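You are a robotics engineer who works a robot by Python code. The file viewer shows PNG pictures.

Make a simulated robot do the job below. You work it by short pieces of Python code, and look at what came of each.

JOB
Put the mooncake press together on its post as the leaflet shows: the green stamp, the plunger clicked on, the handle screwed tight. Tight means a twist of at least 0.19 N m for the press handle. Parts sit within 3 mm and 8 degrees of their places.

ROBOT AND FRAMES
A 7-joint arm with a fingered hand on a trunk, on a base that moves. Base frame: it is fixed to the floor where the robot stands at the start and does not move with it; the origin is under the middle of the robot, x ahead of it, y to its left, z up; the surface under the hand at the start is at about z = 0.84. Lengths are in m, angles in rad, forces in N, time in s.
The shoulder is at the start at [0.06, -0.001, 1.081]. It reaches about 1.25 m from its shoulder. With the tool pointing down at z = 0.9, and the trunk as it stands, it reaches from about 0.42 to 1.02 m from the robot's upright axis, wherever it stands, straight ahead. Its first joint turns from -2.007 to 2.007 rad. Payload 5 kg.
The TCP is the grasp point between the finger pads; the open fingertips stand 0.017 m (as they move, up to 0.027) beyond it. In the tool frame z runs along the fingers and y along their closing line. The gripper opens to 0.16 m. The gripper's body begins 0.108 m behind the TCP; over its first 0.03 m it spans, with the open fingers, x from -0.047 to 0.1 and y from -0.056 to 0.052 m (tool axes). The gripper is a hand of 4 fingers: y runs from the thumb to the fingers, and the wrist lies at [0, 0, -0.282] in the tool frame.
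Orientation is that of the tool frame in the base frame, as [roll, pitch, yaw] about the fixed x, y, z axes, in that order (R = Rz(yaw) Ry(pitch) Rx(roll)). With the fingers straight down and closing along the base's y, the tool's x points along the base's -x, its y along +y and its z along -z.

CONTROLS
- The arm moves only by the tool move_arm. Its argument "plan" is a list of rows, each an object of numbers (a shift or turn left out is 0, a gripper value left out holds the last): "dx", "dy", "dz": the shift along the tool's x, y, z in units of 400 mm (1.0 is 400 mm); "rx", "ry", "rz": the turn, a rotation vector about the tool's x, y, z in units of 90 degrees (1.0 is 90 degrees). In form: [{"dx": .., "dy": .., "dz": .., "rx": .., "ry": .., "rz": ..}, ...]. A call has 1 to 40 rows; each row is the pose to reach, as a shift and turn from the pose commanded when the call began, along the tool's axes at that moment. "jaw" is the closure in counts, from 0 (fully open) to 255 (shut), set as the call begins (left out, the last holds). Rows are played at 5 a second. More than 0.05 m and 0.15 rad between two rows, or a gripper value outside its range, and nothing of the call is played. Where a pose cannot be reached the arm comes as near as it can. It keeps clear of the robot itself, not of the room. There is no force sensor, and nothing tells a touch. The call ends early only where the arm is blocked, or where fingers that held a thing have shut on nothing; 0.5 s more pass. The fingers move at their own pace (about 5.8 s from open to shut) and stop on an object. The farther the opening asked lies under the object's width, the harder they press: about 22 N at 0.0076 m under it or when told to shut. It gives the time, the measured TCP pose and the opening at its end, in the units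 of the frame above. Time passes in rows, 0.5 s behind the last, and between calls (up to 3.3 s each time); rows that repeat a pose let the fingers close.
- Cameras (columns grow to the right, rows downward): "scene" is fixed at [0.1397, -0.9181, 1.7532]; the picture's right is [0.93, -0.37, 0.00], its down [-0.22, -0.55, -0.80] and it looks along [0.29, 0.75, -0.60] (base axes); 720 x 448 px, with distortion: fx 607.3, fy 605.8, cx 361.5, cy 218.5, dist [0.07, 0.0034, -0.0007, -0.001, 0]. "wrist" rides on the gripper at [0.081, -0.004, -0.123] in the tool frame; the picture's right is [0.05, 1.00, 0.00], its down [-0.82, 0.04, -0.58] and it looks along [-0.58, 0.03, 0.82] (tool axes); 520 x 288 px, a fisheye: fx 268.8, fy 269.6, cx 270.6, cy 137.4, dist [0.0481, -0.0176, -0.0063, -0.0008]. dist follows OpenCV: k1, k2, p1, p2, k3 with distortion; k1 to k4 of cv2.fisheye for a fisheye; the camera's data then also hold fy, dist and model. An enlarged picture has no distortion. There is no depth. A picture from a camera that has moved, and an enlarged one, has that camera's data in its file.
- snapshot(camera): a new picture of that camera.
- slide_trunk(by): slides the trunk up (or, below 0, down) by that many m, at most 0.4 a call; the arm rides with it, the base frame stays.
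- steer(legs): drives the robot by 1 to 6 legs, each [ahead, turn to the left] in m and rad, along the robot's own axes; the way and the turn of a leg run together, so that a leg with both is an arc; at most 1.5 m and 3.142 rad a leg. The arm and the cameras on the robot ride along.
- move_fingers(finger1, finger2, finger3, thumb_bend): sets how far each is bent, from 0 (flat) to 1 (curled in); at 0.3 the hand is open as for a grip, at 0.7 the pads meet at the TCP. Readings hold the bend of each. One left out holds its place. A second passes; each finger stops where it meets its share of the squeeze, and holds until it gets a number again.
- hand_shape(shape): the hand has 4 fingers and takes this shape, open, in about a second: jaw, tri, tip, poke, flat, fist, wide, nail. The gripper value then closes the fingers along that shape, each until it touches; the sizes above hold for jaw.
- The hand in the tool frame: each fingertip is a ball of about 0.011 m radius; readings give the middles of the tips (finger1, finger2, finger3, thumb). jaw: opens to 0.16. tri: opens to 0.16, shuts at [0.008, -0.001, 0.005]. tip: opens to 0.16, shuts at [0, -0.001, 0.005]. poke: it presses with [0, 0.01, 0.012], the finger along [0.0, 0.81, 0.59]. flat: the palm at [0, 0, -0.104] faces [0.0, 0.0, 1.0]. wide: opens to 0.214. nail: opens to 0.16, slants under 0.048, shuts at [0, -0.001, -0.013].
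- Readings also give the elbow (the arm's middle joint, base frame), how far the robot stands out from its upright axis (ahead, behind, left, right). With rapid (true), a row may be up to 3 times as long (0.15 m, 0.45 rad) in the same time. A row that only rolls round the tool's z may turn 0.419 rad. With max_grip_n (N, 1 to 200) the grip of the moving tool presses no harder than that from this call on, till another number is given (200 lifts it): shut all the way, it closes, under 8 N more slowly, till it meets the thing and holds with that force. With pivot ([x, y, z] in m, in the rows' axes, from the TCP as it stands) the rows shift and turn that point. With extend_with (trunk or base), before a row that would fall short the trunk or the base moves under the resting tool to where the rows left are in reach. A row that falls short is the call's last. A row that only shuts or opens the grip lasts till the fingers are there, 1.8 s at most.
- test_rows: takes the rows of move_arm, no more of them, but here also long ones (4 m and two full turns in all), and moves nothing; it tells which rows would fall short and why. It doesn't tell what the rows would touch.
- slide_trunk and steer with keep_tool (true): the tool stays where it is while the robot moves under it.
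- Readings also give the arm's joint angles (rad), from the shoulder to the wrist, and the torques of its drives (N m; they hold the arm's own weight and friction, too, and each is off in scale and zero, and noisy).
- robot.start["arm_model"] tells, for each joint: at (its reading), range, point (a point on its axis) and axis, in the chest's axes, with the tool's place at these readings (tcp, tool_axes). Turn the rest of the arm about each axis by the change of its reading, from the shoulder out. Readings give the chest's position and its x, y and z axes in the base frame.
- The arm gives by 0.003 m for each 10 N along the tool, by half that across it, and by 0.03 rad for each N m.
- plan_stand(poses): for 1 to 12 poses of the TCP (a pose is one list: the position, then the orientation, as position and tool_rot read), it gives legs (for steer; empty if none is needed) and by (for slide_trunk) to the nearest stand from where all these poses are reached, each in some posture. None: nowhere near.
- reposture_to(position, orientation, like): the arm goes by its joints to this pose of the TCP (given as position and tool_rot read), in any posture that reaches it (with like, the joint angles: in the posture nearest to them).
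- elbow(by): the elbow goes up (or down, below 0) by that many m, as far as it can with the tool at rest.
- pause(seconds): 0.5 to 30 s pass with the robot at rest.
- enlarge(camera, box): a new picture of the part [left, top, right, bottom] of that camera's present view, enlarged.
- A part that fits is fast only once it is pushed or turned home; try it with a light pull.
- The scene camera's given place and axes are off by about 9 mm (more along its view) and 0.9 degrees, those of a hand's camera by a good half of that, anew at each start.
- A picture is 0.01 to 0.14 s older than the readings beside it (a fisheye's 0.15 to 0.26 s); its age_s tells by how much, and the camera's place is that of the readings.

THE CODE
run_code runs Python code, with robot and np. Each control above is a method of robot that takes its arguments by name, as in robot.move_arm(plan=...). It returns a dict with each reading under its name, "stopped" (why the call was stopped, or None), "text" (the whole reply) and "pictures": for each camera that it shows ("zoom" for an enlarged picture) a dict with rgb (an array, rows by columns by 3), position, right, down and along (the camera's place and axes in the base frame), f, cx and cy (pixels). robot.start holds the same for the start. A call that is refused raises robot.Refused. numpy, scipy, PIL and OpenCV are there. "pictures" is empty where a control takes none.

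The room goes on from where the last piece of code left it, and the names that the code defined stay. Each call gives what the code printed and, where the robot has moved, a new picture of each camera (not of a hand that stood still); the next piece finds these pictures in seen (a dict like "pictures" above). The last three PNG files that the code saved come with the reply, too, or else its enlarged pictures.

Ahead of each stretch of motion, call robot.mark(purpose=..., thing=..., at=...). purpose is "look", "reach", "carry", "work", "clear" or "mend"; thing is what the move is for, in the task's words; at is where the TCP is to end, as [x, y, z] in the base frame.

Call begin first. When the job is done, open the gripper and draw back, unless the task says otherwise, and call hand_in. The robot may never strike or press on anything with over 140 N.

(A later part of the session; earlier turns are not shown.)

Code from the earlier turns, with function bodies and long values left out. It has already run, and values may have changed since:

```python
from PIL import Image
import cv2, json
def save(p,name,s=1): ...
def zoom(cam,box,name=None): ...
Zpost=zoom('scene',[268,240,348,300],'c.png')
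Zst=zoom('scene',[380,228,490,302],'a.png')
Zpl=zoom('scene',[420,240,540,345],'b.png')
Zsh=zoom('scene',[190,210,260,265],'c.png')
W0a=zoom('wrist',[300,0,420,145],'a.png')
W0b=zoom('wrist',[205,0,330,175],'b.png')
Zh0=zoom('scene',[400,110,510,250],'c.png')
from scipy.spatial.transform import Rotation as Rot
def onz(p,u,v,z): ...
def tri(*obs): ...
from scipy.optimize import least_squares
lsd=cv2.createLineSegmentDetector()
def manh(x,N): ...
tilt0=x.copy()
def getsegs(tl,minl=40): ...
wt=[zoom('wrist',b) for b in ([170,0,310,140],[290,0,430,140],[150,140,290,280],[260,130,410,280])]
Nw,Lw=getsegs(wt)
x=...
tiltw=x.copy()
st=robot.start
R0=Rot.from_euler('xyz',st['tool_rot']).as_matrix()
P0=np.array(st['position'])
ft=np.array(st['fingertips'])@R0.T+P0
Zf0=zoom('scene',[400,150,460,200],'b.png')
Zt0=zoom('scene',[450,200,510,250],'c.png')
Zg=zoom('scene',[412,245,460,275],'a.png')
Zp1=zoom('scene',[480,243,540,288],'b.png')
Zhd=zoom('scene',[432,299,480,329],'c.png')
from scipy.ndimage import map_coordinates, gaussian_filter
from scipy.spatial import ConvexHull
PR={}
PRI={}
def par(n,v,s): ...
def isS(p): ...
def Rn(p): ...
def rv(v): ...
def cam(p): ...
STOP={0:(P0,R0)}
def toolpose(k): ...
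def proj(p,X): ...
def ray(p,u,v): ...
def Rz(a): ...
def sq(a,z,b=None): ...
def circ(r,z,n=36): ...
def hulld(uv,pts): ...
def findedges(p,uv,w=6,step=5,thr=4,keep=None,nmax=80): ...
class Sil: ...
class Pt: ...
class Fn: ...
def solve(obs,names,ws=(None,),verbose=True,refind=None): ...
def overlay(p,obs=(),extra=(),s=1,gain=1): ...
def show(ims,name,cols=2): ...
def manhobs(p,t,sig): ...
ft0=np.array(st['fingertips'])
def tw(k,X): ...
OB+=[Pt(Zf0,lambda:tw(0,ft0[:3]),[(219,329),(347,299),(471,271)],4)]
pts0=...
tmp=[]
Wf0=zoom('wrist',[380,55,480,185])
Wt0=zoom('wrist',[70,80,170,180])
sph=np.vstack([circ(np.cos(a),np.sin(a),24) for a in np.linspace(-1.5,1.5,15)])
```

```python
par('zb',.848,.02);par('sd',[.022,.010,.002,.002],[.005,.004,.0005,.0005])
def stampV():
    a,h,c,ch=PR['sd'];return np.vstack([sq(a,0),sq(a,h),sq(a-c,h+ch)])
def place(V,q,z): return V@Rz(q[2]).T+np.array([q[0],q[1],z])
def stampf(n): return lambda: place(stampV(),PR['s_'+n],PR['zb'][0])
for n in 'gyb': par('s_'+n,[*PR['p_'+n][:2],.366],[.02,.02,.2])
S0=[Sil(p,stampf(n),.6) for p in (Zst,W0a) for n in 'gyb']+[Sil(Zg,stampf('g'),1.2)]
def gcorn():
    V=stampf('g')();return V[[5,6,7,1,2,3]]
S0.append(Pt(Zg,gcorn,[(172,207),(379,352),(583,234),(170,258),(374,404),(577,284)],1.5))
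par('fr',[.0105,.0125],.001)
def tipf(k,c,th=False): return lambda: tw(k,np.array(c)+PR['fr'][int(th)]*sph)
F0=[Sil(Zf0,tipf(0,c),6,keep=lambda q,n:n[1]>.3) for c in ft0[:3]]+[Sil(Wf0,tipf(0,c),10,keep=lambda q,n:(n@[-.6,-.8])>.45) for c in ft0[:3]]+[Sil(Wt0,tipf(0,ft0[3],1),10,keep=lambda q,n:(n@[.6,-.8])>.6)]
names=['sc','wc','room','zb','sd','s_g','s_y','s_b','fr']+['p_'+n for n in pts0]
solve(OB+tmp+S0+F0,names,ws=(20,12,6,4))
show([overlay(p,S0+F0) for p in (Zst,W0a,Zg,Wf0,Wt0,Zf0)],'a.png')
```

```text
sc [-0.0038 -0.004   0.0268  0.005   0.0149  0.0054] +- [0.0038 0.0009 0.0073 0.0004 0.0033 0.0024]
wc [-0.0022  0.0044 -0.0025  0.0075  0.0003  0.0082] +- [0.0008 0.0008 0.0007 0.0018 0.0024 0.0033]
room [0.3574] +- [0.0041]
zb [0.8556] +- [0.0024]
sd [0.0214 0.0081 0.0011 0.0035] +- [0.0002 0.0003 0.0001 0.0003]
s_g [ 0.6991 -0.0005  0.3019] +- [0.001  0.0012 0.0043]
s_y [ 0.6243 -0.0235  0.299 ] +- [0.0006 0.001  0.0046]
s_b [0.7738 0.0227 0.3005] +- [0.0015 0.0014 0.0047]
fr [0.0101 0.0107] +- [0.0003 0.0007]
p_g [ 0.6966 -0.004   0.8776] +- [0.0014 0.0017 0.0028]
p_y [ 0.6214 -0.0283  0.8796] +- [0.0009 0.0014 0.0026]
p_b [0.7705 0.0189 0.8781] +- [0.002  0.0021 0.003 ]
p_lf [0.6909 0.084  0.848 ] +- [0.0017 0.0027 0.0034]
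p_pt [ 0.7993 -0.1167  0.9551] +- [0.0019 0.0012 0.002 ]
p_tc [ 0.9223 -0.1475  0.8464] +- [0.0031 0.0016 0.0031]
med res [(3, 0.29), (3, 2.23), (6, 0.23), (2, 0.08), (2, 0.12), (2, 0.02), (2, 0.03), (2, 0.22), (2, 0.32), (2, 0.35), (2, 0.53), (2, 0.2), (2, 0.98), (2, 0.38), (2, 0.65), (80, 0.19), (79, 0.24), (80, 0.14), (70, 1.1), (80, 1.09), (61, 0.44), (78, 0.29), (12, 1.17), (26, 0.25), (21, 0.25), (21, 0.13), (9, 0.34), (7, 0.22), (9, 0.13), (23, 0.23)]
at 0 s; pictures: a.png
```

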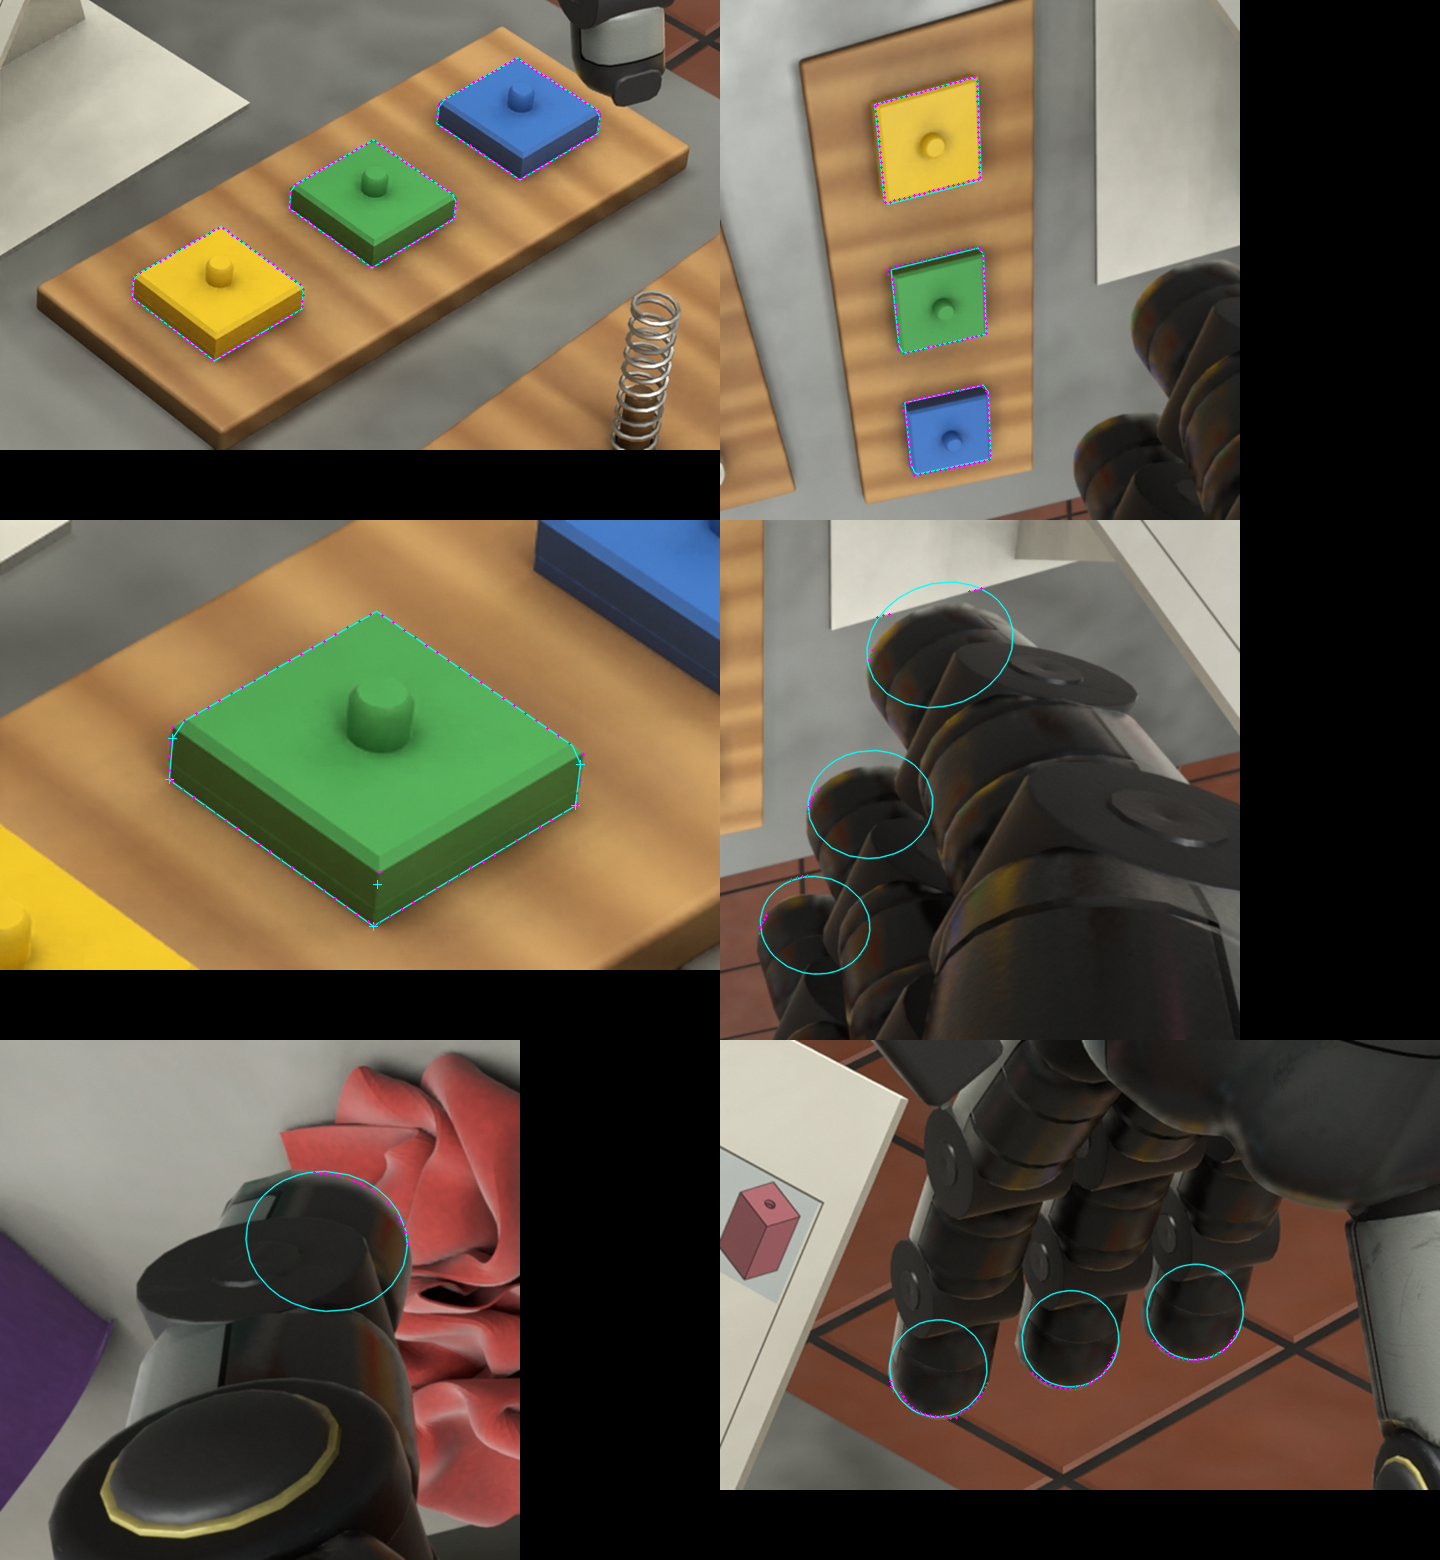

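```python
for n in names: PR[n]=PRI[n][0].copy()
S0=[Sil(p,stampf(n),1.5) for p in (Zst,W0a) for n in 'gyb']+[Sil(Zg,stampf('g'),3)]
gc=Pt(Zg,gcorn,[(172,207),(379,352),(583,234),(170,258),(374,404),(577,284)],1.)
gc2=Pt(Zg,lambda:stampf('g')()[[9,10,11]],[(189,201),(379,334),(567,226)],1.5)
par('hs',.021,.005)
studs=[Pt(p,lambda n=n:[*PR['s_'+n][:2],PR['zb'][0]+PR['hs'][0]],(u,v),1.5) for n in 'gyb' for p,u,v in pts0[n]]+[Pt(Zg,lambda:[*PR['s_g'][:2],PR['zb'][0]+PR['hs'][0]],(382,172),1.5)]
names=['sc','wc','room','zb','sd','hs','s_g','s_y','s_b','p_lf','p_pt','p_tc']
tmp2=tmp[6:]
solve(OB+tmp2+studs+[gc,gc2],names,ws=(300,30,None),verbose=False)
solve(OB+tmp2+studs+[gc,gc2]+S0,names,ws=(6,4))
# fingertips in the wrist picture: hand-picked outline points
Fw=[Sil(Wf0,tipf(0,c),6) for c in ft0[:3]]
Fw[0].pts=np.array([(149,152),(158,120),(185,96),(225,86)],float)
Fw[1].pts=np.array([(87,303),(96,273),(120,253),(150,248)],float)
Fw[2].pts=np.array([(38,424),(47,396),(66,380),(92,375)],float)
solve(OB+tmp2+studs+[gc,gc2]+S0+Fw,names+['fr'],ws=(None,))
show([overlay(p,S0+Fw+[gc,gc2]+studs) for p in (Zst,W0a,Zg,Wf0)],'a.png')
```

```text
sc [-0.0006 -0.0021  0.0029  0.005   0.0102  0.0021] +- [0.0034 0.0011 0.012  0.0004 0.0025 0.0019]
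wc [0.0002 0.0077 0.0006 0.0128 0.0027 0.0045] +- [0.0036 0.0019 0.0035 0.0038 0.0021 0.0027]
room [0.3631] +- [0.0032]
zb [0.8462] +- [0.0055]
sd [0.0219 0.0105 0.0017 0.0015] +- [0.0003 0.0002 0.0001 0.0002]
hs [0.0193] +- [0.0004]
s_g [0.7031 0.0049 0.3065] +- [0.003  0.0046 0.0041]
s_y [ 0.6264 -0.0192  0.3059] +- [0.0024 0.0044 0.0061]
s_b [0.7795 0.029  0.3074] +- [0.0037 0.0048 0.0067]
p_lf [0.6949 0.0925 0.8373] +- [0.0032 0.0057 0.0061]
p_pt [ 0.8075 -0.1124  0.9469] +- [0.004  0.004  0.0046]
p_tc [ 0.9337 -0.1433  0.8351] +- [0.0055 0.0041 0.0059]
med res [(3, 0.08), (3, 0.91), (6, 0.25), (2, 0.17), (2, 0.28), (2, 0.21), (2, 0.83), (2, 0.18), (2, 0.2), (2, 0.53), (2, 1.51), (2, 0.41), (2, 2.11), (2, 0.52), (2, 1.75), (2, 1.22), (12, 0.93), (6, 0.53), (80, 0.11), (80, 0.1), (80, 0.06), (71, 0.33), (59, 0.52), (62, 0.33), (80, 0.1)]
sc [ 0.0002 -0.0015 -0.0001  0.0051  0.0091  0.0011] +- [0.0052 0.0011 0.0116 0.0004 0.0042 0.0031]
wc [-0.0013  0.0005 -0.0014 -0.0017  0.0021  0.0037] +- [0.0017 0.0008 0.0021 0.0011 0.0031 0.0043]
room [0.3644] +- [0.0052]
zb [0.8487] +- [0.004]
sd [0.0219 0.0105 0.0017 0.0015] +- [0.0002 0.0002 0.0001 0.0002]
hs [0.0193] +- [0.0004]
s_g [0.7008 0.0018 0.3083] +- [0.0018 0.0024 0.0057]
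s_y [ 0.6243 -0.0224  0.308 ] +- [0.0013 0.0021 0.0074]
s_b [0.7772 0.0261 0.3091] +- [0.0025 0.0027 0.0079]
p_lf [0.6924 0.0885 0.8405] +- [0.0022 0.0037 0.0047]
p_pt [ 0.8062 -0.1141  0.9483] +- [0.0029 0.0022 0.0032]
p_tc [ 0.9323 -0.1451  0.8371] +- [0.0044 0.0026 0.0045]
fr [0.0096 0.0125] +- [0.0007 0.001 ]
med res [(3, 0.17), (3, 0.28), (6, 0.29), (2, 0.04), (2, 0.05), (2, 0.08), (2, 0.14), (2, 0.39), (2, 0.67), (2, 0.5), (2, 1.61), (2, 0.49), (2, 2.14), (2, 0.54), (2, 1.67), (2, 1.25), (12, 1.15), (6, 0.52), (80, 0.09), (80, 0.09), (80, 0.08), (71, 0.21), (59, 0.72), (62, 0.43), (80, 0.11), (4, 0.22), (4, 0.2), (4, 0.4)]
at 0 s; pictures: a.png
```

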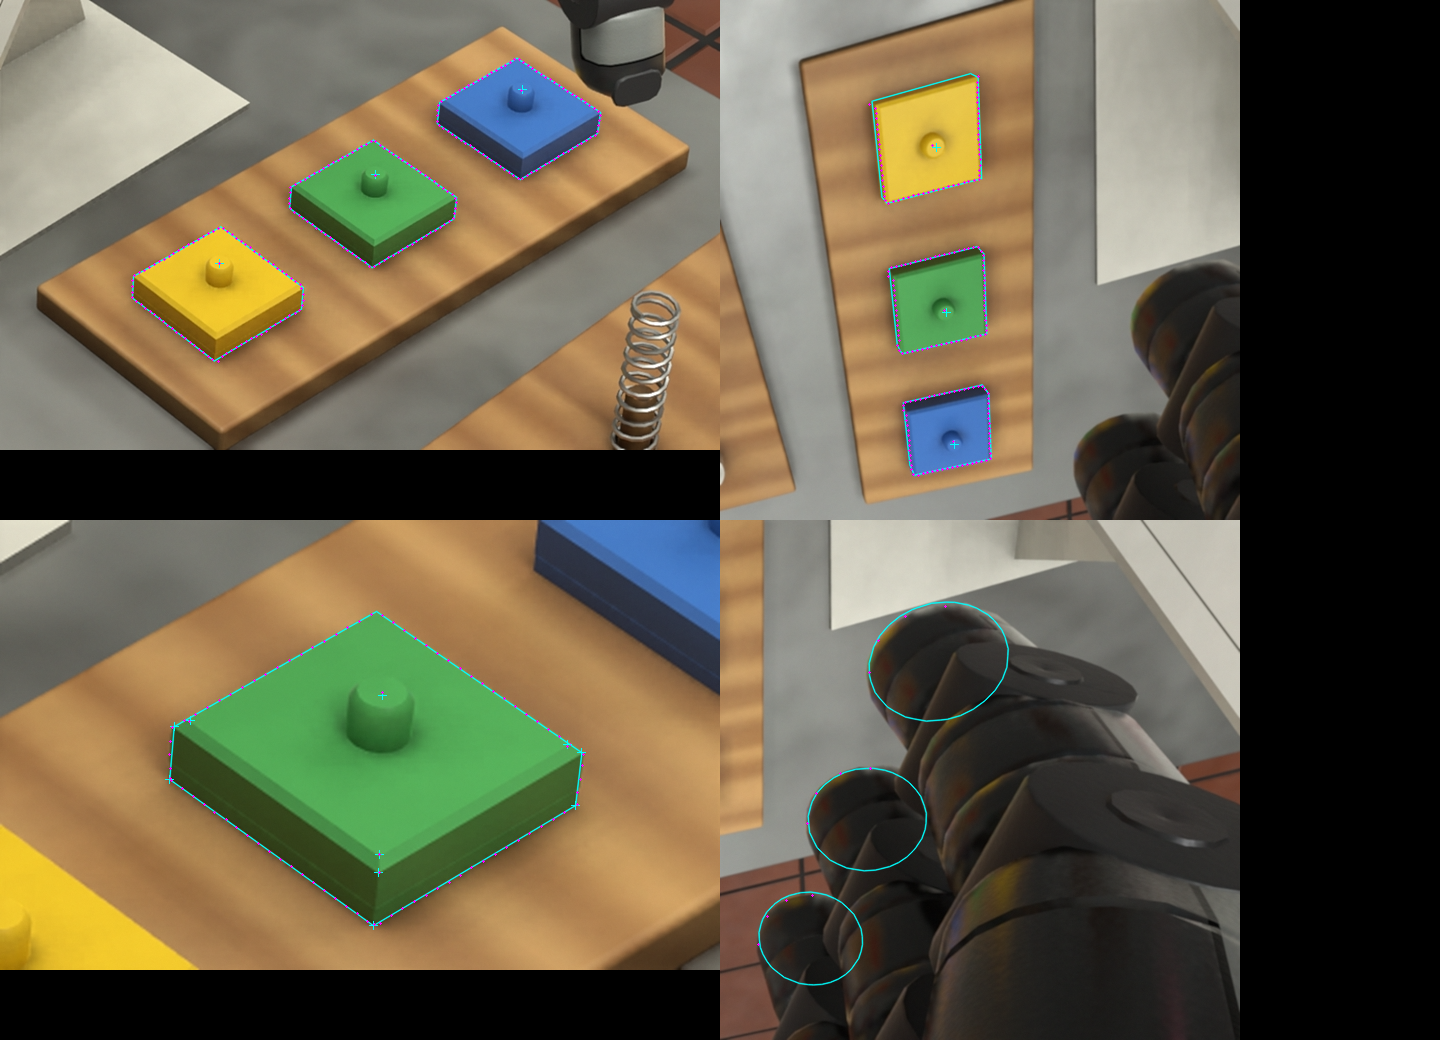

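```python
def chroma(p):
    if '_c' not in p:
        g=gaussian_filter(p['rgb'].astype(float),[.7,.7,0]);q=dict(p);q['_g']=gaussian_filter(g/(g.sum(2,keepdims=True)+20)*500,[.7,.7,0]);p['_c']=q
    return p['_c']
class SilC(Sil):
    def find(s,w): s.pts=findedges(chroma(s.p),proj(s.p,s.f()),w,keep=s.keep,thr=s.thr)
S0=[Sil(Zst,stampf(n),1.5) for n in 'gyb']+[SilC(W0a,stampf(n),1.5) for n in 'gyb']+[Sil(Zg,stampf('g'),3)]
BASE=OB+tmp2+[gc,gc2]+Fw+[studs[-1]]
solve(BASE+S0,names+['fr'],ws=(5,3))
zt=PR['zb'][0]-.012
print('board bottom',onz(Zst,221,434,PR['zb'][0]),onz(Zst,689,149,PR['zb'][0]),onz(Zst,687,170,zt),onz(Zst,37,290,PR['zb'][0]),onz(Zst,37,309,zt))
par('zt',.838,.004);par('post',[.4,.06,.366],[.03,.03,.2]);par('pd',[.022,.012,.06,.018,.002,.002],[.005,.005,.02,.003,.001,.001]);par('bd',[.04,.06],.01)
def postV():
    a,z0,z1,b,c,ch=PR['pd'];return place(np.vstack([sq(a,z0),sq(a,z1),sq(b,z1),sq(b-c,z1+ch)]),PR['post'],PR['zt'][0])
def baseV():
    a,b=PR['bd'];return place(np.vstack([sq(a,0,b),sq(a,PR['pd'][1],b)]),PR['post'],PR['zt'][0])
PO=[Pt(Zpost,lambda:postV()[[1,2,3,4,5,6,7,9,10,11]],[(258,254),(346,322),(456,259),(359,43),(246,105),(337,173),(449,110),(265,106),(338,160),(430,110)],1.),
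    Pt(Zpost,lambda:baseV()[[1,2,3,5,6,7]],[(133,247),(382,449),(589,324),(132,221),(381,422),(589,297)],2.)]
par('sh',[.25,.23,0],[.03,.03,.3]);par('shd',[.026,.07],[.005,.02])
def shellV(): a,h=PR['shd'];return np.vstack([sq(a,0),sq(a,h)])
shf=lambda:place(shellV(),PR['sh'],PR['zt'][0])
SH=[Pt(Zsh,lambda:shf()[[1,2,3,4,5,6,7]],[(247,293),(290,397),(468,351),(396,82),(218,126),(261,229),(443,182)],1.5)]
solve(PO+SH,['post','pd','bd','sh','shd'],ws=(300,30,None))
print('hole',onz(Zsh,329.5,153.5,PR['zt'][0]+PR['shd'][1]),np.linalg.norm(onz(Zsh,307,156,PR['zt'][0]+PR['shd'][1])-onz(Zsh,352,151,PR['zt'][0]+PR['shd'][1])))
Zl=zoom('scene',[240,85,420,285])
A=onz(Zl,181,262,.838);B=onz(Zl,422,440,.838);print('leaflet bottom',A,B)
e=(A-B)/np.linalg.norm(A-B)
for (u,v),Q in (((268,18),A),((541,158),B)):
    o,d=ray(Zl,u,v);print('leaflet top',o+d*((Q-o)@e)/(d@e))
show([overlay(p,PO+SH+S0) for p in (Zpost,Zsh,W0a)],'a.png')
```

```text
sc [-0.001  -0.0018 -0.0004  0.0051  0.0102  0.002 ] +- [0.0043 0.0011 0.0096 0.0004 0.0035 0.0026]
wc [-0.0001 -0.0001 -0.     -0.0023  0.0013  0.0051] +- [0.0008 0.0004 0.0011 0.0009 0.0026 0.0035]
room [0.363] +- [0.0043]
zb [0.8478] +- [0.0034]
sd [0.022  0.0104 0.0018 0.0015] +- [0.0002 0.0002 0.0001 0.0002]
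hs [0.0199] +- [0.0004]
s_g [0.7018 0.0028 0.307 ] +- [0.0013 0.0015 0.0049]
s_y [ 0.6252 -0.0214  0.3057] +- [0.0008 0.0012 0.0062]
s_b [0.7783 0.027  0.3071] +- [0.002  0.0018 0.0072]
p_lf [0.693  0.0891 0.84  ] +- [0.0018 0.0029 0.0041]
p_pt [ 0.8073 -0.1132  0.9471] +- [0.0024 0.0014 0.0027]
p_tc [ 0.9336 -0.1444  0.8357] +- [0.0038 0.0019 0.004 ]
fr [0.0095 0.0125] +- [0.0001 0.001 ]
med res [(3, 0.21), (3, 0.17), (6, 0.26), (2, 0.09), (2, 0.13), (2, 0.1), (2, 0.2), (2, 0.34), (2, 0.45), (12, 0.8), (6, 0.52), (38, 0.26), (34, 0.17), (26, 0.23), (2, 0.18), (80, 0.1), (80, 0.13), (80, 0.06), (71, 0.36), (80, 0.2), (62, 0.36), (79, 0.08)]
board bottom [ 0.5966 -0.0838  0.8478] [ 0.8339 -0.0087  0.8478] [ 0.8355 -0.0074  0.8358] [0.5668 0.0099 0.8478] [0.5682 0.0124 0.8358]
post [0.4145 0.0743 0.365 ] +- [0.0002 0.0005 0.0032]
pd [0.021  0.0113 0.0692 0.017  0.002  0.002 ] +- [0.0001 0.0005 0.0005 0.0001 0.001  0.001 ]
bd [0.0395 0.0598] +- [0.0003 0.0003]
sh [0.2632 0.2447 0.042 ] +- [0.0002 0.0004 0.0056]
shd [0.0259 0.0612] +- [0.0001 0.0004]
med res [(20, 0.35), (12, 0.26), (14, 0.15)]
hole [0.2632 0.2449 0.8992] 0.012544567970424546
leaflet bottom [0.367  0.4182 0.838 ] [0.5153 0.0247 0.838 ]
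leaflet top [0.5069 0.4709 1.1012]
leaflet top [0.6569 0.0781 1.1017]
at 0 s; pictures: a.png
```

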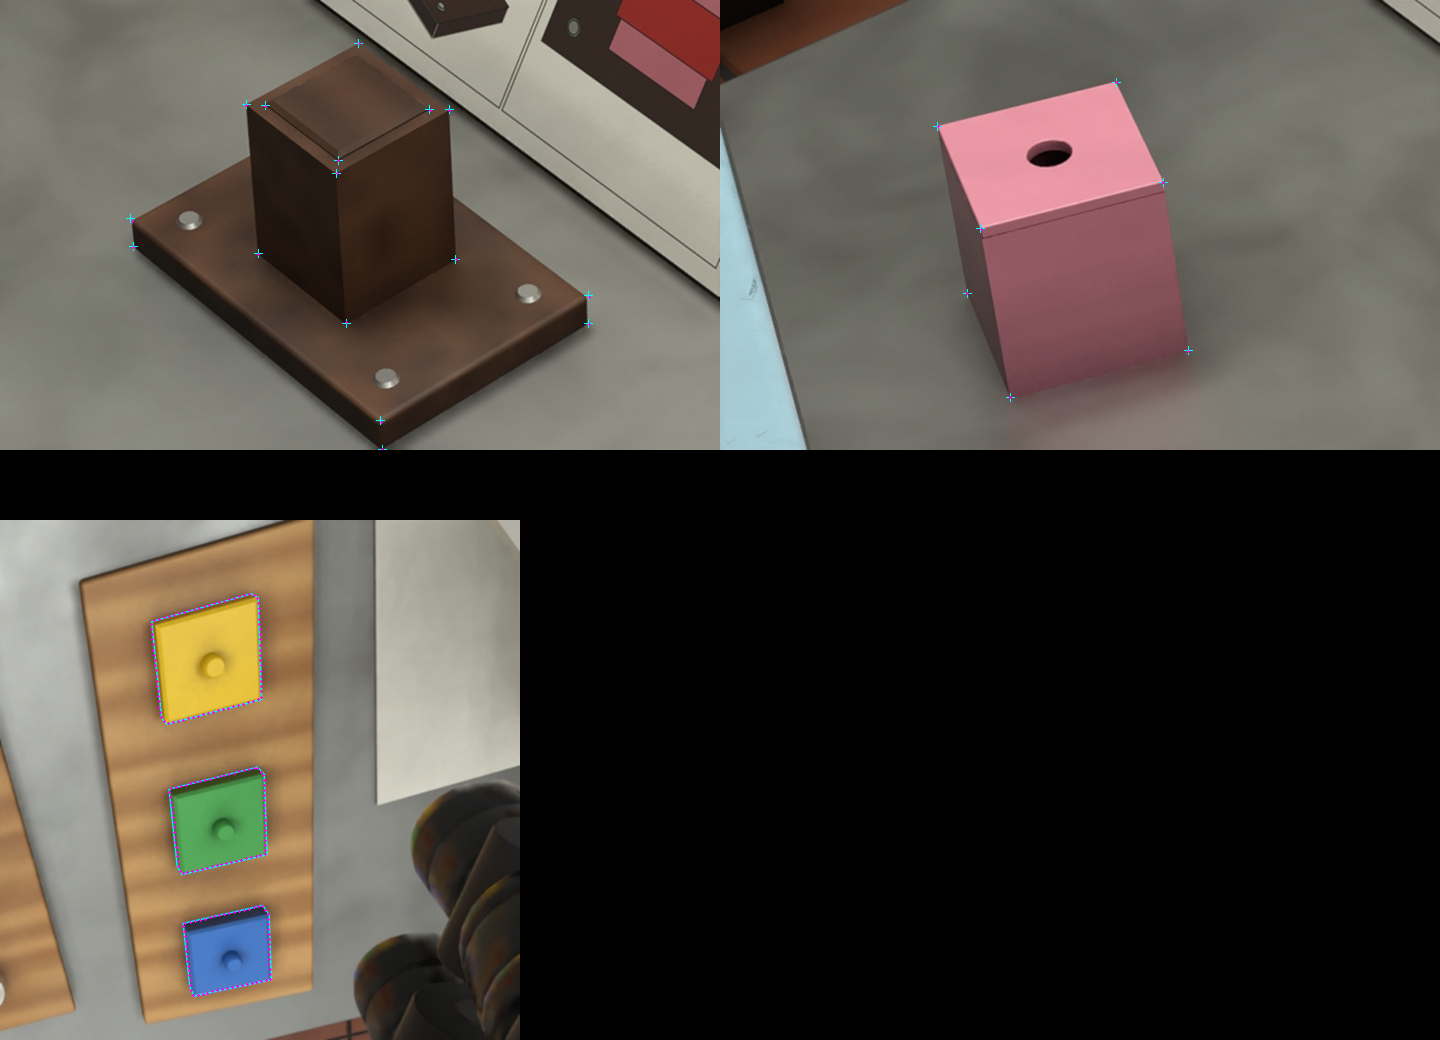

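```python
pi=np.pi
def pose(x,y,z,yaw): return [x,y,z,pi,0,(yaw+2*pi)%(2*pi)-pi]
PS={'stamp':pose(.702,.003,.866,.307),'stamp on':pose(.415,.076,.923,.365),'plunger':pose(.807,-.113,.92,.365),'shell':pose(.263,.246,.88,.04),'shell up':pose(.263,.246,1.05,.04),'over':pose(.415,.076,1.1,.365),'h1':pose(.415,.076,1.03,.365+pi/2),'h2':pose(.415,.076,1.03,.365-pi/2),'h3':pose(.415,.076,1.03,.365+pi),'handle':pose(.645,-.175,.88,.365-pi/2)}
r=robot.plan_stand(poses=list(PS.values()));print(r['text'])
for k,v in PS.items(): print(k,robot.plan_stand(poses=[v])['text'])
```

```text
legs: [[0.0, -1.571], [0.075, 0.0], [0.0, 1.571]]
by: 0.0
stamp legs: []
by: 0.0
stamp on legs: []
by: 0.0
plunger legs: []
by: 0.0
shell legs: []
by: -0.1
shell up legs: []
by: -0.1
over legs: []
by: 0.0
h1 legs: []
by: 0.0
h2 legs: []
by: 0.0
h3 legs: []
by: 0.0
handle legs: []
by: 0.0
at 0 s; pictures: scene, wrist
```

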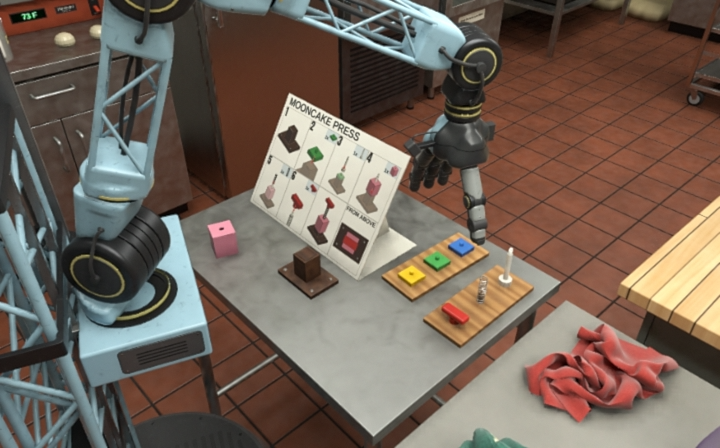

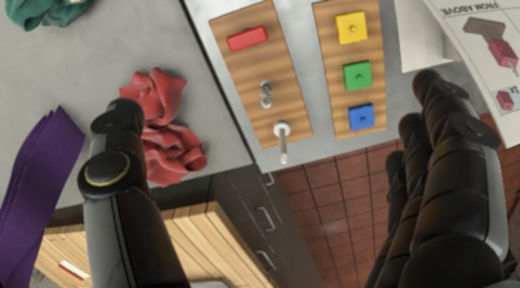

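```python
Zc=zoom('scene',[40,190,400,448],'a.png')
AM=robot.start['arm_model'];q0=np.array(AM['at']);QR=np.array(AM['range']);AP=np.array(AM['point']);AX=np.array(AM['axis']);AX/=np.linalg.norm(AX,axis=1)[:,None]
def fk(q,chest=np.array([0,0,1.0818])):
    R=np.eye(3);t=np.zeros(3);pts=[];ax=[]
    for i in range(7):
        pts.append(R@AP[i]+t+chest);ax.append(R@AX[i])
        Q=rv(AX[i]*(q[i]-q0[i]));t=t+R@(AP[i]-Q@AP[i]);R=R@Q
    return R@np.array(AM['tcp'])+t+chest,R@np.array(AM['tool_axes']).T,np.array(pts),np.array(ax)
def Rdown(yaw): return Rz(yaw)@np.diag([-1.,1,-1])
def ik(P,R,qs,cz):
    def f(q):
        p,r,_,_=fk(q,np.array([0,0,cz]));return np.r_[(p-P)*100,cv2.Rodrigues(r@R.T)[0].ravel()*30,(q-qs)*.03]
    s=least_squares(f,np.clip(qs,QR[:,0]+1e-3,QR[:,1]-1e-3),bounds=(QR[:,0],QR[:,1]));return s.x,np.linalg.norm(s.fun[:6])
for cz in (1.0818,1.0,.96):
    print(cz)
    for k,v in PS.items():
        q,e=ik(np.array(v[:3]),Rot.from_euler('xyz',v[3:]).as_matrix(),q0,cz);print('  ',k,np.round(q,2),round(e,2))
```

```text
1.0818
   stamp [ 0.33  0.63  0.44  1.86 -0.38  0.74 -1.56] 0.0
   stamp on [ 0.35  0.1   0.58  2.51 -0.11  0.55 -1.61] 0.0
   plunger [ 0.42  0.74  0.42  1.49 -0.34  0.98 -1.85] 0.0
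   shell [ 0.2   1.84  1.95  2.57 -1.34  2.01  0.76] 2.12
   shell up [-0.22 -0.28  0.56  2.46  0.19  0.93 -0.96] 0.0
   over [ 0.26 -0.22  0.41  2.3   0.1   1.04 -1.85] 0.0
   h1 [ 1.66  0.29  2.03  2.4  -0.34  0.9  -2.91] 0.0
   h2 [ 0.18 -0.12  0.36  2.4   0.06  0.85 -0.22] 0.0
   h3 [ 0.48 -0.14  0.64  2.4   0.11  0.86  1.29] 0.0
   handle [ 0.27  0.52 -0.03  1.94  0.02  0.68 -0.68] 0.0
1.0
   stamp [ 0.35  0.52  0.47  1.82 -0.3   0.87 -1.63] 0.0
   stamp on [ 0.37 -0.08  0.56  2.43  0.06  0.78 -1.79] 0.0
   plunger [ 0.44  0.67  0.46  1.43 -0.31  1.11 -1.87] 0.0
   shell [ 0.13 -0.14  0.96  2.57  0.19  0.67 -0.94] 0.0
   shell up [-0.88 -0.31  0.    2.32  0.    1.14 -0.73] 0.25
   over [ 0.18 -0.28  0.31  2.17  0.09  1.24 -1.84] 0.0
   h1 [-1.13 -0.31 -0.76  2.29 -0.24  1.1  -3.  ] 0.0
   h2 [ 0.22 -0.23  0.37  2.29  0.09  1.07 -0.27] 0.0
   h3 [ 0.7  -0.31  0.75  2.29  0.23  1.09  1.13] 0.0
   handle [ 0.26  0.41 -0.04  1.89  0.02  0.83 -0.68] 0.0
0.96
   stamp [ 0.36  0.48  0.47  1.79 -0.26  0.94 -1.66] 0.0
   stamp on [ 0.37 -0.15  0.53  2.38  0.1   0.9  -1.84] 0.0
   plunger [ 0.45  0.64  0.47  1.39 -0.3   1.18 -1.88] 0.0
   shell [-0.01 -0.23  0.78  2.52  0.23  0.8  -0.99] 0.0
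   shell up [-0.88 -0.31  0.    2.24  0.    1.24 -0.73] 1.14
   over [-0.   -0.28  0.16  2.09  0.05  1.33 -1.79] 0.0
   h1 [-1.06 -0.31 -0.67  2.21 -0.22  1.19 -3.  ] 0.57
   h2 [ 0.26 -0.26  0.39  2.22  0.11  1.17 -0.29] 0.0
   h3 [ 0.42 -0.28  0.51  2.22  0.15  1.18  1.22] 0.0
   handle [ 0.27  0.37 -0.03  1.86  0.01  0.91 -0.67] 0.0
at 0 s; pictures: a.png
```

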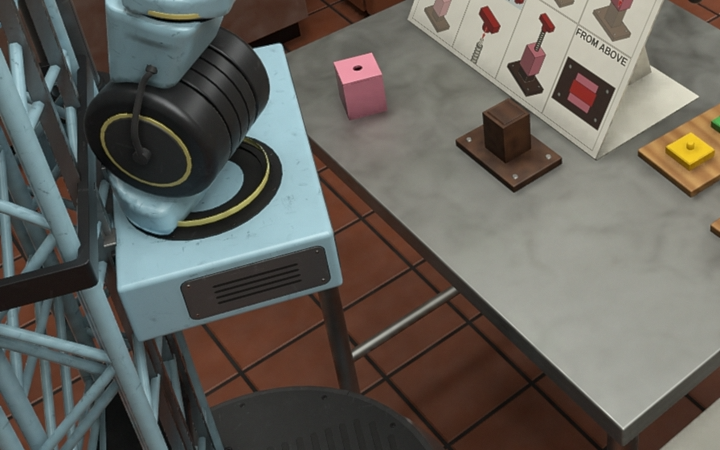

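```python
for z in (.94,.96,.98,1.0): print(z,onz(Zc,281,44,z),onz(Zc,332,230,z),onz(Zc,120,292,z))
print([onz(Zc,343,285,z) for z in (.88,.9,.92)])
print('table edge',onz(Zc,310,137,.836),onz(Zc,622,429,.836),onz(Zc,286,54,.836),onz(Zc,405,3,.836))
for cz in (1.0818,1.02,1.0,.98):
  for zz in (.885,1.0):
    q,e=ik(np.array([.263,.246,zz]),Rdown(.04),np.array([-.4,-.1,.4,2.5,0,.7,-1.]),cz);print(cz,zz,np.round(q,2),round(e,2))
for b in (.05,.08,.1,.12):
  for k in ('shell','plunger','over','stamp on'):
    v=PS[k];q,e=ik(np.array(v[:3])+[b,0,0],Rot.from_euler('xyz',v[3:]).as_matrix(),np.array([-.4,-.1,.4,2.5,0,.7,-1.]) if k=='shell' else q0,1.0818);print(b,k,np.round(q,2),round(e,2))
```

```text
0.94 [0.1754 0.2776 0.94  ] [ 0.1754 -0.08    0.94  ] [-0.0337 -0.0868  0.94  ]
0.96 [0.1746 0.2483 0.96  ] [ 0.1745 -0.1006  0.96  ] [-0.0295 -0.1072  0.96  ]
0.98 [0.1737 0.219  0.98  ] [ 0.1736 -0.1211  0.98  ] [-0.0252 -0.1276  0.98  ]
1.0 [0.1728 0.1897 1.    ] [ 0.1727 -0.1417  1.    ] [-0.021 -0.148  1.   ]
[array([ 0.174 , -0.1035,  0.88  ]), array([ 0.1732, -0.1221,  0.9   ]), array([ 0.1724, -0.1407,  0.92  ])]
table edge [0.1843 0.2052 0.836 ] [ 0.3943 -0.3479  0.836 ] [0.1831 0.4024 0.836 ] [0.3743 0.4693 0.836 ]
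1.0818 0.885 [ 0.2   1.83  1.97  2.57 -1.33  2.01  0.77] 2.03
1.0818 1.0 [-0.42 -0.17  0.43  2.52  0.1   0.78 -0.85] 0.0
1.02 0.885 [ 0.51 -0.17  1.32  2.57  0.28  0.65 -1.03] 0.48
1.02 1.0 [-0.79 -0.25  0.08  2.44  0.02  0.95 -0.76] 0.0
1.0 0.885 [-0.41 -0.1   0.45  2.56  0.07  0.67 -0.81] 0.0
1.0 1.0 [-0.64 -0.28  0.2   2.41  0.07  1.01 -0.81] 0.0
0.98 0.885 [-0.43 -0.14  0.42  2.54  0.09  0.73 -0.83] 0.0
0.98 1.0 [-0.81 -0.3   0.05  2.38  0.02  1.06 -0.75] 0.0
0.05 shell [-0.41  0.18  0.38  2.56 -0.17  0.42 -0.67] 0.0
0.05 plunger [ 0.39  0.84  0.43  1.31 -0.36  1.07 -1.85] 0.0
0.05 over [ 0.38 -0.11  0.53  2.21  0.07  1.03 -1.83] 0.0
0.05 stamp on [ 0.35  0.19  0.57  2.4  -0.19  0.59 -1.56] 0.0
0.08 shell [-0.38  0.22  0.36  2.51 -0.18  0.44 -0.72] 0.0
0.08 plunger [ 0.37  0.9   0.44  1.19 -0.37  1.13 -1.85] 0.0
0.08 over [ 0.38 -0.04  0.54  2.15  0.03  1.03 -1.79] 0.0
0.08 stamp on [ 0.34  0.24  0.56  2.33 -0.23  0.61 -1.54] 0.0
0.1 shell [-0.39  0.23  0.32  2.47 -0.17  0.45 -0.76] 0.0
0.1 plunger [ 0.35  0.94  0.43  1.1  -0.38  1.17 -1.86] 0.0
0.1 over [ 0.38  0.    0.55  2.11 -0.    1.03 -1.77] 0.0
0.1 stamp on [ 0.32  0.27  0.54  2.29 -0.24  0.63 -1.54] 0.0
0.12 shell [-0.38  0.26  0.29  2.44 -0.16  0.46 -0.8 ] 0.0
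0.12 plunger [ 0.32  0.98  0.41  1.01 -0.37  1.21 -1.88] 0.0
0.12 over [ 0.37  0.05  0.55  2.07 -0.03  1.04 -1.75] 0.0
0.12 stamp on [ 0.33  0.31  0.55  2.24 -0.27  0.65 -1.52] 0.0
at 0 s; pictures: none, as the robot has not moved
```

```python
TH=.365
def uv2(u,v,z): return Rz(TH)@np.array([u,v,z])
def xy2(P): return Rz(-TH)@np.array(P)
print('brace',xy2(onz(Zl,494,327,.838)),'leaflet',xy2([0.5153,0.0247,0.838]),xy2([0.6569,0.0781,1.1017]),'stamp',xy2([*PR['s_g'][:2],0]))
CMD=[P0.copy(),Rdown(0)]
LOG=[]
def rep(r,full=True):
    global LAST;LAST=r;LOG.append({k:v for k,v in r.items() if k!='pictures'})
    P=np.array(r['position']);R=Rot.from_euler('xyz',r['tool_rot']).as_matrix()
    k=max(STOP)+1;STOP[k]=(P,R);par('n%d'%k,np.zeros(6),[.0004]*3+[.001]*3)
    print('stop',k,'t',r['time'],'stopped:',r['stopped'],'P',P,'err mm',np.round((P-CMD[0])*1000,1),'rot err',cv2.Rodrigues(R@CMD[1].T)[0].ravel(),'grip',r['grip_width'])
    if full: print(' tips',r['fingertips'],'\n q',r['joint angles'],'tau',r['joint torques'],'chest',r['chest position'])
    return k
robot.mark(purpose='reach',thing='green stamp',at=[.702,.003,.872])
r=robot.hand_shape(shape='tip');rep(r);print(r['text'])
```

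```text
brace [ 0.674  -0.0786  0.838 ] leaflet [ 0.4902 -0.1609  0.838 ] [ 0.6415 -0.1615  1.1017] stamp [ 0.6566 -0.2479  0.    ]
stop 1 t 0.9 stopped: None P [ 0.6318 -0.1417  1.1222] err mm [ 0.  -0.1  0. ] rot err [ 0.0016  0.001  -0.0006] grip 0.1598
 tips [[0.0299, 0.1214, -0.0131], [-0.0003, 0.09, 0.0066], [-0.0304, 0.1216, -0.0124], [-0.0001, -0.093, 0.004]] 
 q [0.569, 0.237, 0.386, 1.778, -0.096, 1.145, -1.724] tau [0.49, -25.67, 2.98, -16.2, 0.45, 0.11, -0.2] chest [0.0003, -0.0001, 1.0818]
time: 0.9
position: [0.6318, -0.1417, 1.1222]
tool_rot: [3.14, -0.001, 3.141]
grip_width: 0.1598
shape: tip
bend: [0.03, 0.3, 0.03, 0.25]
fingertips: [[0.0299, 0.1214, -0.0131], [-0.0003, 0.09, 0.0066], [-0.0304, 0.1216, -0.0124], [-0.0001, -0.093, 0.004]]
joint angles: [0.569, 0.237, 0.386, 1.778, -0.096, 1.145, -1.724]
joint torques: [0.49, -25.67, 2.98, -16.2, 0.45, 0.11, -0.2]
elbow: [0.2002, -0.0685, 1.5561]
trunk travel left (down, up): [-0.436, 0.554]
robot x, y, heading: [0.0007, 0.0009, -0.003]
stands out: [0.686, 0.31, 0.349, 0.35]
chest position: [0.0003, -0.0001, 1.0818]
chest axes: [[1.0, -0.0004, -0.0001], [0.0004, 1.0, 0.0001], [0.0001, -0.0001, 1.0]]
at 1 s; pictures: scene, wrist
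```

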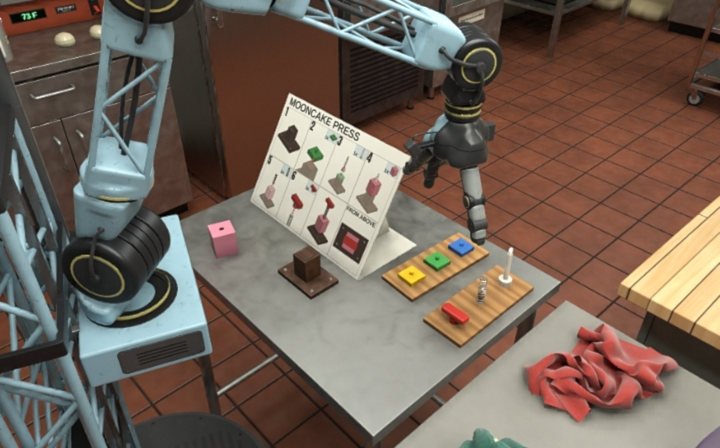

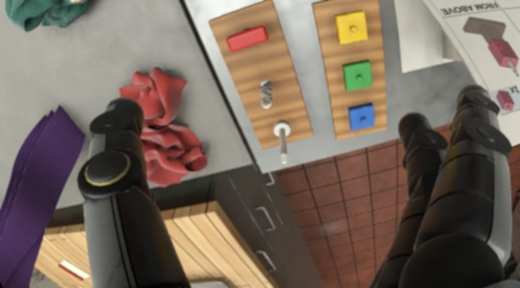

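```python
from scipy.spatial.transform import Slerp
def seg(a,b,r,n=8): return np.c_[np.linspace(a,b,n),np.full(n,r)]
def handpts(w=.06):
    h=w/2
    return np.vstack([seg([x,.04,-.11],[x,.1215,-.013],.015) for x in(-.03,.03)]+[seg([0,.045,-.11],[0,h+.035,-.05],.016),seg([0,h+.035,-.05],[0,h+.011,.014],.013),
      seg([0,-.045,-.11],[0,-h-.035,-.05],.019),seg([0,-h-.035,-.05],[0,-h-.013,.012],.015),seg([0,0,-.15],[0,0,-.29],.062),seg([.05,0,-.135],[.09,0,-.135],.028,3)])
OBST={'leaflet':np.array([[*uv2(.4902+.1513*a,-.161+.42*b,.838+.2637*a),.003] for a in np.linspace(0,1,31) for b in np.linspace(0,1,43)]),
      'plunger':seg([.807,-.113,.85],[.807,-.113,.945],.006),'spring':seg([.729,-.144,.85],[.729,-.144,.912],.011),'handle':seg([.642,-.145,.87],[.664,-.2,.87],.015),'post':seg([.415,.076,.85],[.415,.076,.885],.033)}
def clear(Ps,Rs,w=.06):
    H=handpts(w);out={}
    for k,O in OBST.items():
        out[k]=round(min((np.linalg.norm((H[:,:3]@R.T+P)[:,None]-O[None,:,:3],axis=2)-H[:,3:]-O[None,:,3]).min() for P,R in zip(Ps,Rs)),3)
    return out
def path(wps,R1=None,step=.035,rstep=.12,blend=.05,rwin=(0,1),nmin=2):
    W=[CMD[0]]+[np.array(w,float) for w in wps];R1=CMD[1] if R1 is None else R1
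    pts=[W[0]]
    for i in range(1,len(W)-1):
        a=W[i]-W[i-1];b=W[i+1]-W[i];la=np.linalg.norm(a);lb=np.linalg.norm(b)
        A=W[i]-a/la*min(blend,la/2);B=W[i]+b/lb*min(blend,lb/2)
        pts+=[(1-t)**2*A+2*t*(1-t)*W[i]+t*t*B for t in np.linspace(0,1,15)]
    pts=np.array(pts+[W[-1]]);s=np.r_[0,np.cumsum(np.linalg.norm(np.diff(pts,axis=0),axis=1)+1e-12)]
    w=cv2.Rodrigues(CMD[1].T@R1)[0].ravel()
    for n in range(nmin,200):
        k=np.arange(n)+.5;v=np.minimum(1,np.minimum(k/2.5,(n-k)/3.5));u=np.cumsum(v)/v.sum()
        ur=np.clip((u-rwin[0])/(rwin[1]-rwin[0]),0,1)
        if np.diff(np.r_[0,u]).max()*s[-1]<=step and np.diff(np.r_[0,ur]).max()*np.linalg.norm(w)<=rstep: break
    return [np.array([np.interp(a*s[-1],s,pts[:,j]) for j in range(3)]) for a in u],[CMD[1]@rv(w*a) for a in ur]
def rows(Ps,Rs):
    out=[]
    for P,R in zip(Ps,Rs):
        d=CMD[1].T@(P-CMD[0])/.4;w=Rot.from_matrix(CMD[1].T@R).as_rotvec()/(pi/2)
        out.append(dict(zip(('dx','dy','dz','rx','ry','rz'),[float(a) for a in np.r_[d,w]])))
    return out
def J(w): return int(round(255*(1-w/.16)))
def play(Ps,Rs,**kw):
    r=robot.move_arm(plan=rows(Ps,Rs),**kw);CMD[0]=np.array(Ps[-1]);CMD[1]=np.array(Rs[-1]);return rep(r)
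def go(wps,R1=None,step=.035,rstep=.12,blend=.05,rwin=(0,1),nmin=2,**kw): return play(*path(wps,R1,step,rstep,blend,rwin,nmin),**kw)
def test(pp,w=.06): print(len(pp[0]),'rows',clear(*pp,w),robot.test_rows(plan=rows(*pp))['text'])
g=PR['s_g']
pp=path([uv2(.655,-.31,1.0),[g[0],g[1],.94],[g[0],g[1],.915]],Rdown(g[2]),rwin=(0,.8))
test(pp,.08)
```

```text
11 rows {'leaflet': np.float64(0.019), 'plunger': np.float64(0.065), 'spring': np.float64(0.054), 'handle': np.float64(0.098), 'post': np.float64(0.18)} every row is in reach
fingertips at the last pose, as now bent (base frame): [[0.637, 0.11, 0.928], [0.675, 0.088, 0.909], [0.694, 0.128, 0.928], [0.73, -0.086, 0.912]]
at 1 s; pictures: scene, wrist
```

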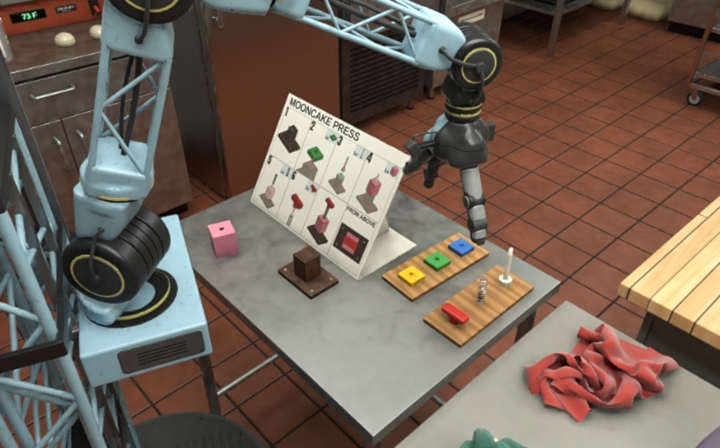

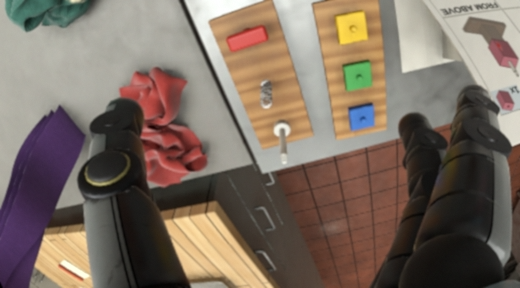

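```python
k=go([uv2(.66,-.315,.995),[g[0],g[1],.935],[g[0],g[1],.908]],Rdown(g[2]),rwin=(0,.8),step=.024,jaw=J(.056))
def fishproj(p,X):
    o,R=cam(p);d=(np.asarray(X,float)-o)@R;r=np.hypot(d[...,0],d[...,1]);t=np.arctan2(r,d[...,2]);k=p['dist']
    td=t*(1+k[0]*t**2+k[1]*t**4+k[2]*t**6+k[3]*t**8)
    return np.stack([p['cx']+p['f']*td*d[...,0]/r,p['cy']+p['fy']*td*d[...,1]/r],-1)
def look(camn,X,half):
    p=robot.snapshot(camera=camn)['pictures'][camn]
    c=proj(p,X) if camn=='scene' else fishproj(p,X)
    H,W=p['rgb'].shape[:2];hx=half*1.6 if camn=='scene' else half
    cx=np.clip(c[0],hx,W-hx);cy=np.clip(c[1],half,H-half)
    z=zoom(camn,[round(cx-hx),round(cy-half),round(cx+hx),round(cy+half)]);z['stop']=max(STOP);return z
```

```text
stop 2 t 4.4 stopped: None P [0.7018 0.003  0.9088] err mm [-0.   0.2  0.8] rot err [-0.0009  0.0008 -0.0004] grip 0.0574
 tips [[0.0302, 0.1167, -0.0076], [-0.0004, 0.0383, 0.0059], [-0.0302, 0.1163, -0.0072], [-0.0002, -0.0408, 0.004]] 
 q [0.309, 0.564, 0.41, 1.838, -0.3, 0.803, -1.621] tau [0.77, -36.0, 6.19, -13.22, 0.56, 0.04, -0.26] chest [0.0003, -0.0001, 1.0818]
at 4 s; pictures: scene, wrist
```

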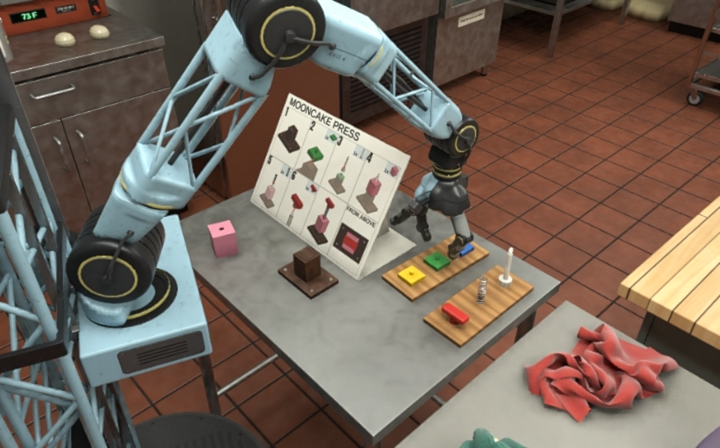

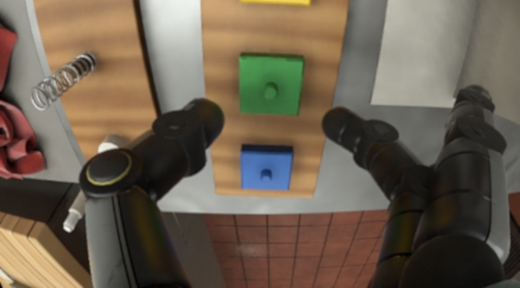

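```python
def wz(box):
    z=zoom('wrist',box);z['stop']=max(STOP);return z
W2g=wz([226,38,318,130]);W2b=wz([226,125,310,209]);W2l=wz([345,70,405,130]);W2p=wz([40,190,100,250]);W2s=wz([22,40,106,124])
W2t=[wz([190,190,285,285]),wz([280,190,375,285]),wz([140,0,400,260])]
Z2f=zoom('scene',[380,195,476,262])
def manhfit(tl):
    Nw=[];Lw=[]
    sv=PR['wc'].copy();PR['wc']=np.zeros(6);kk='n%d'%tl[0]['stop'];sn=PR[kk].copy();PR[kk]=np.zeros(6)
    Nw,Lw=getsegs(tl);PR['wc']=sv;PR[kk]=sn
    x=np.array([0,0,np.radians(21)])
    for th in (0.025,0.015,0.008):
        r,k=manh(x,Nw);m=np.abs(r)<th
        s=least_squares(lambda x:manh(x,Nw[m])[0]*Lw[m]*900,x,loss='cauchy',f_scale=0.3);x=s.x
    print(m.sum(),np.bincount(k[m]),np.degrees(x));return x
t2=manhfit(W2t)
S2=[SilC(W2g,stampf('g'),3),SilC(W2b,stampf('b'),3)]
ft2=np.array(LAST['fingertips'])
show([overlay(W2g,S2),overlay(W2b,S2),overlay(W2l,[Pt(W2l,lambda:PR['p_lf'],(0,0))]),overlay(W2p,[Pt(W2p,lambda:PR['p_pt'],(0,0))])],'a.png')
show([overlay(Z2f,extra=[tw(2,c+.0105*sph) for c in ft2],gain=1.5)],'b.png');save(W2s,'c.png')
print(proj(W2l,PR['p_lf']),proj(W2p,PR['p_pt']),proj(Z2f,tw(2,ft2)))
```

```text
177 [ 70 107] [ 0.1104 -0.0121 20.8679]
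[195.3204 307.9973] [266.7188 289.9182] [[132.6182 172.4043]
 [352.2092 276.4423]
 [259.9643 109.8754]
 [521.7527 386.7487]]
at 4 s; pictures: a.png, b.png, c.png
```

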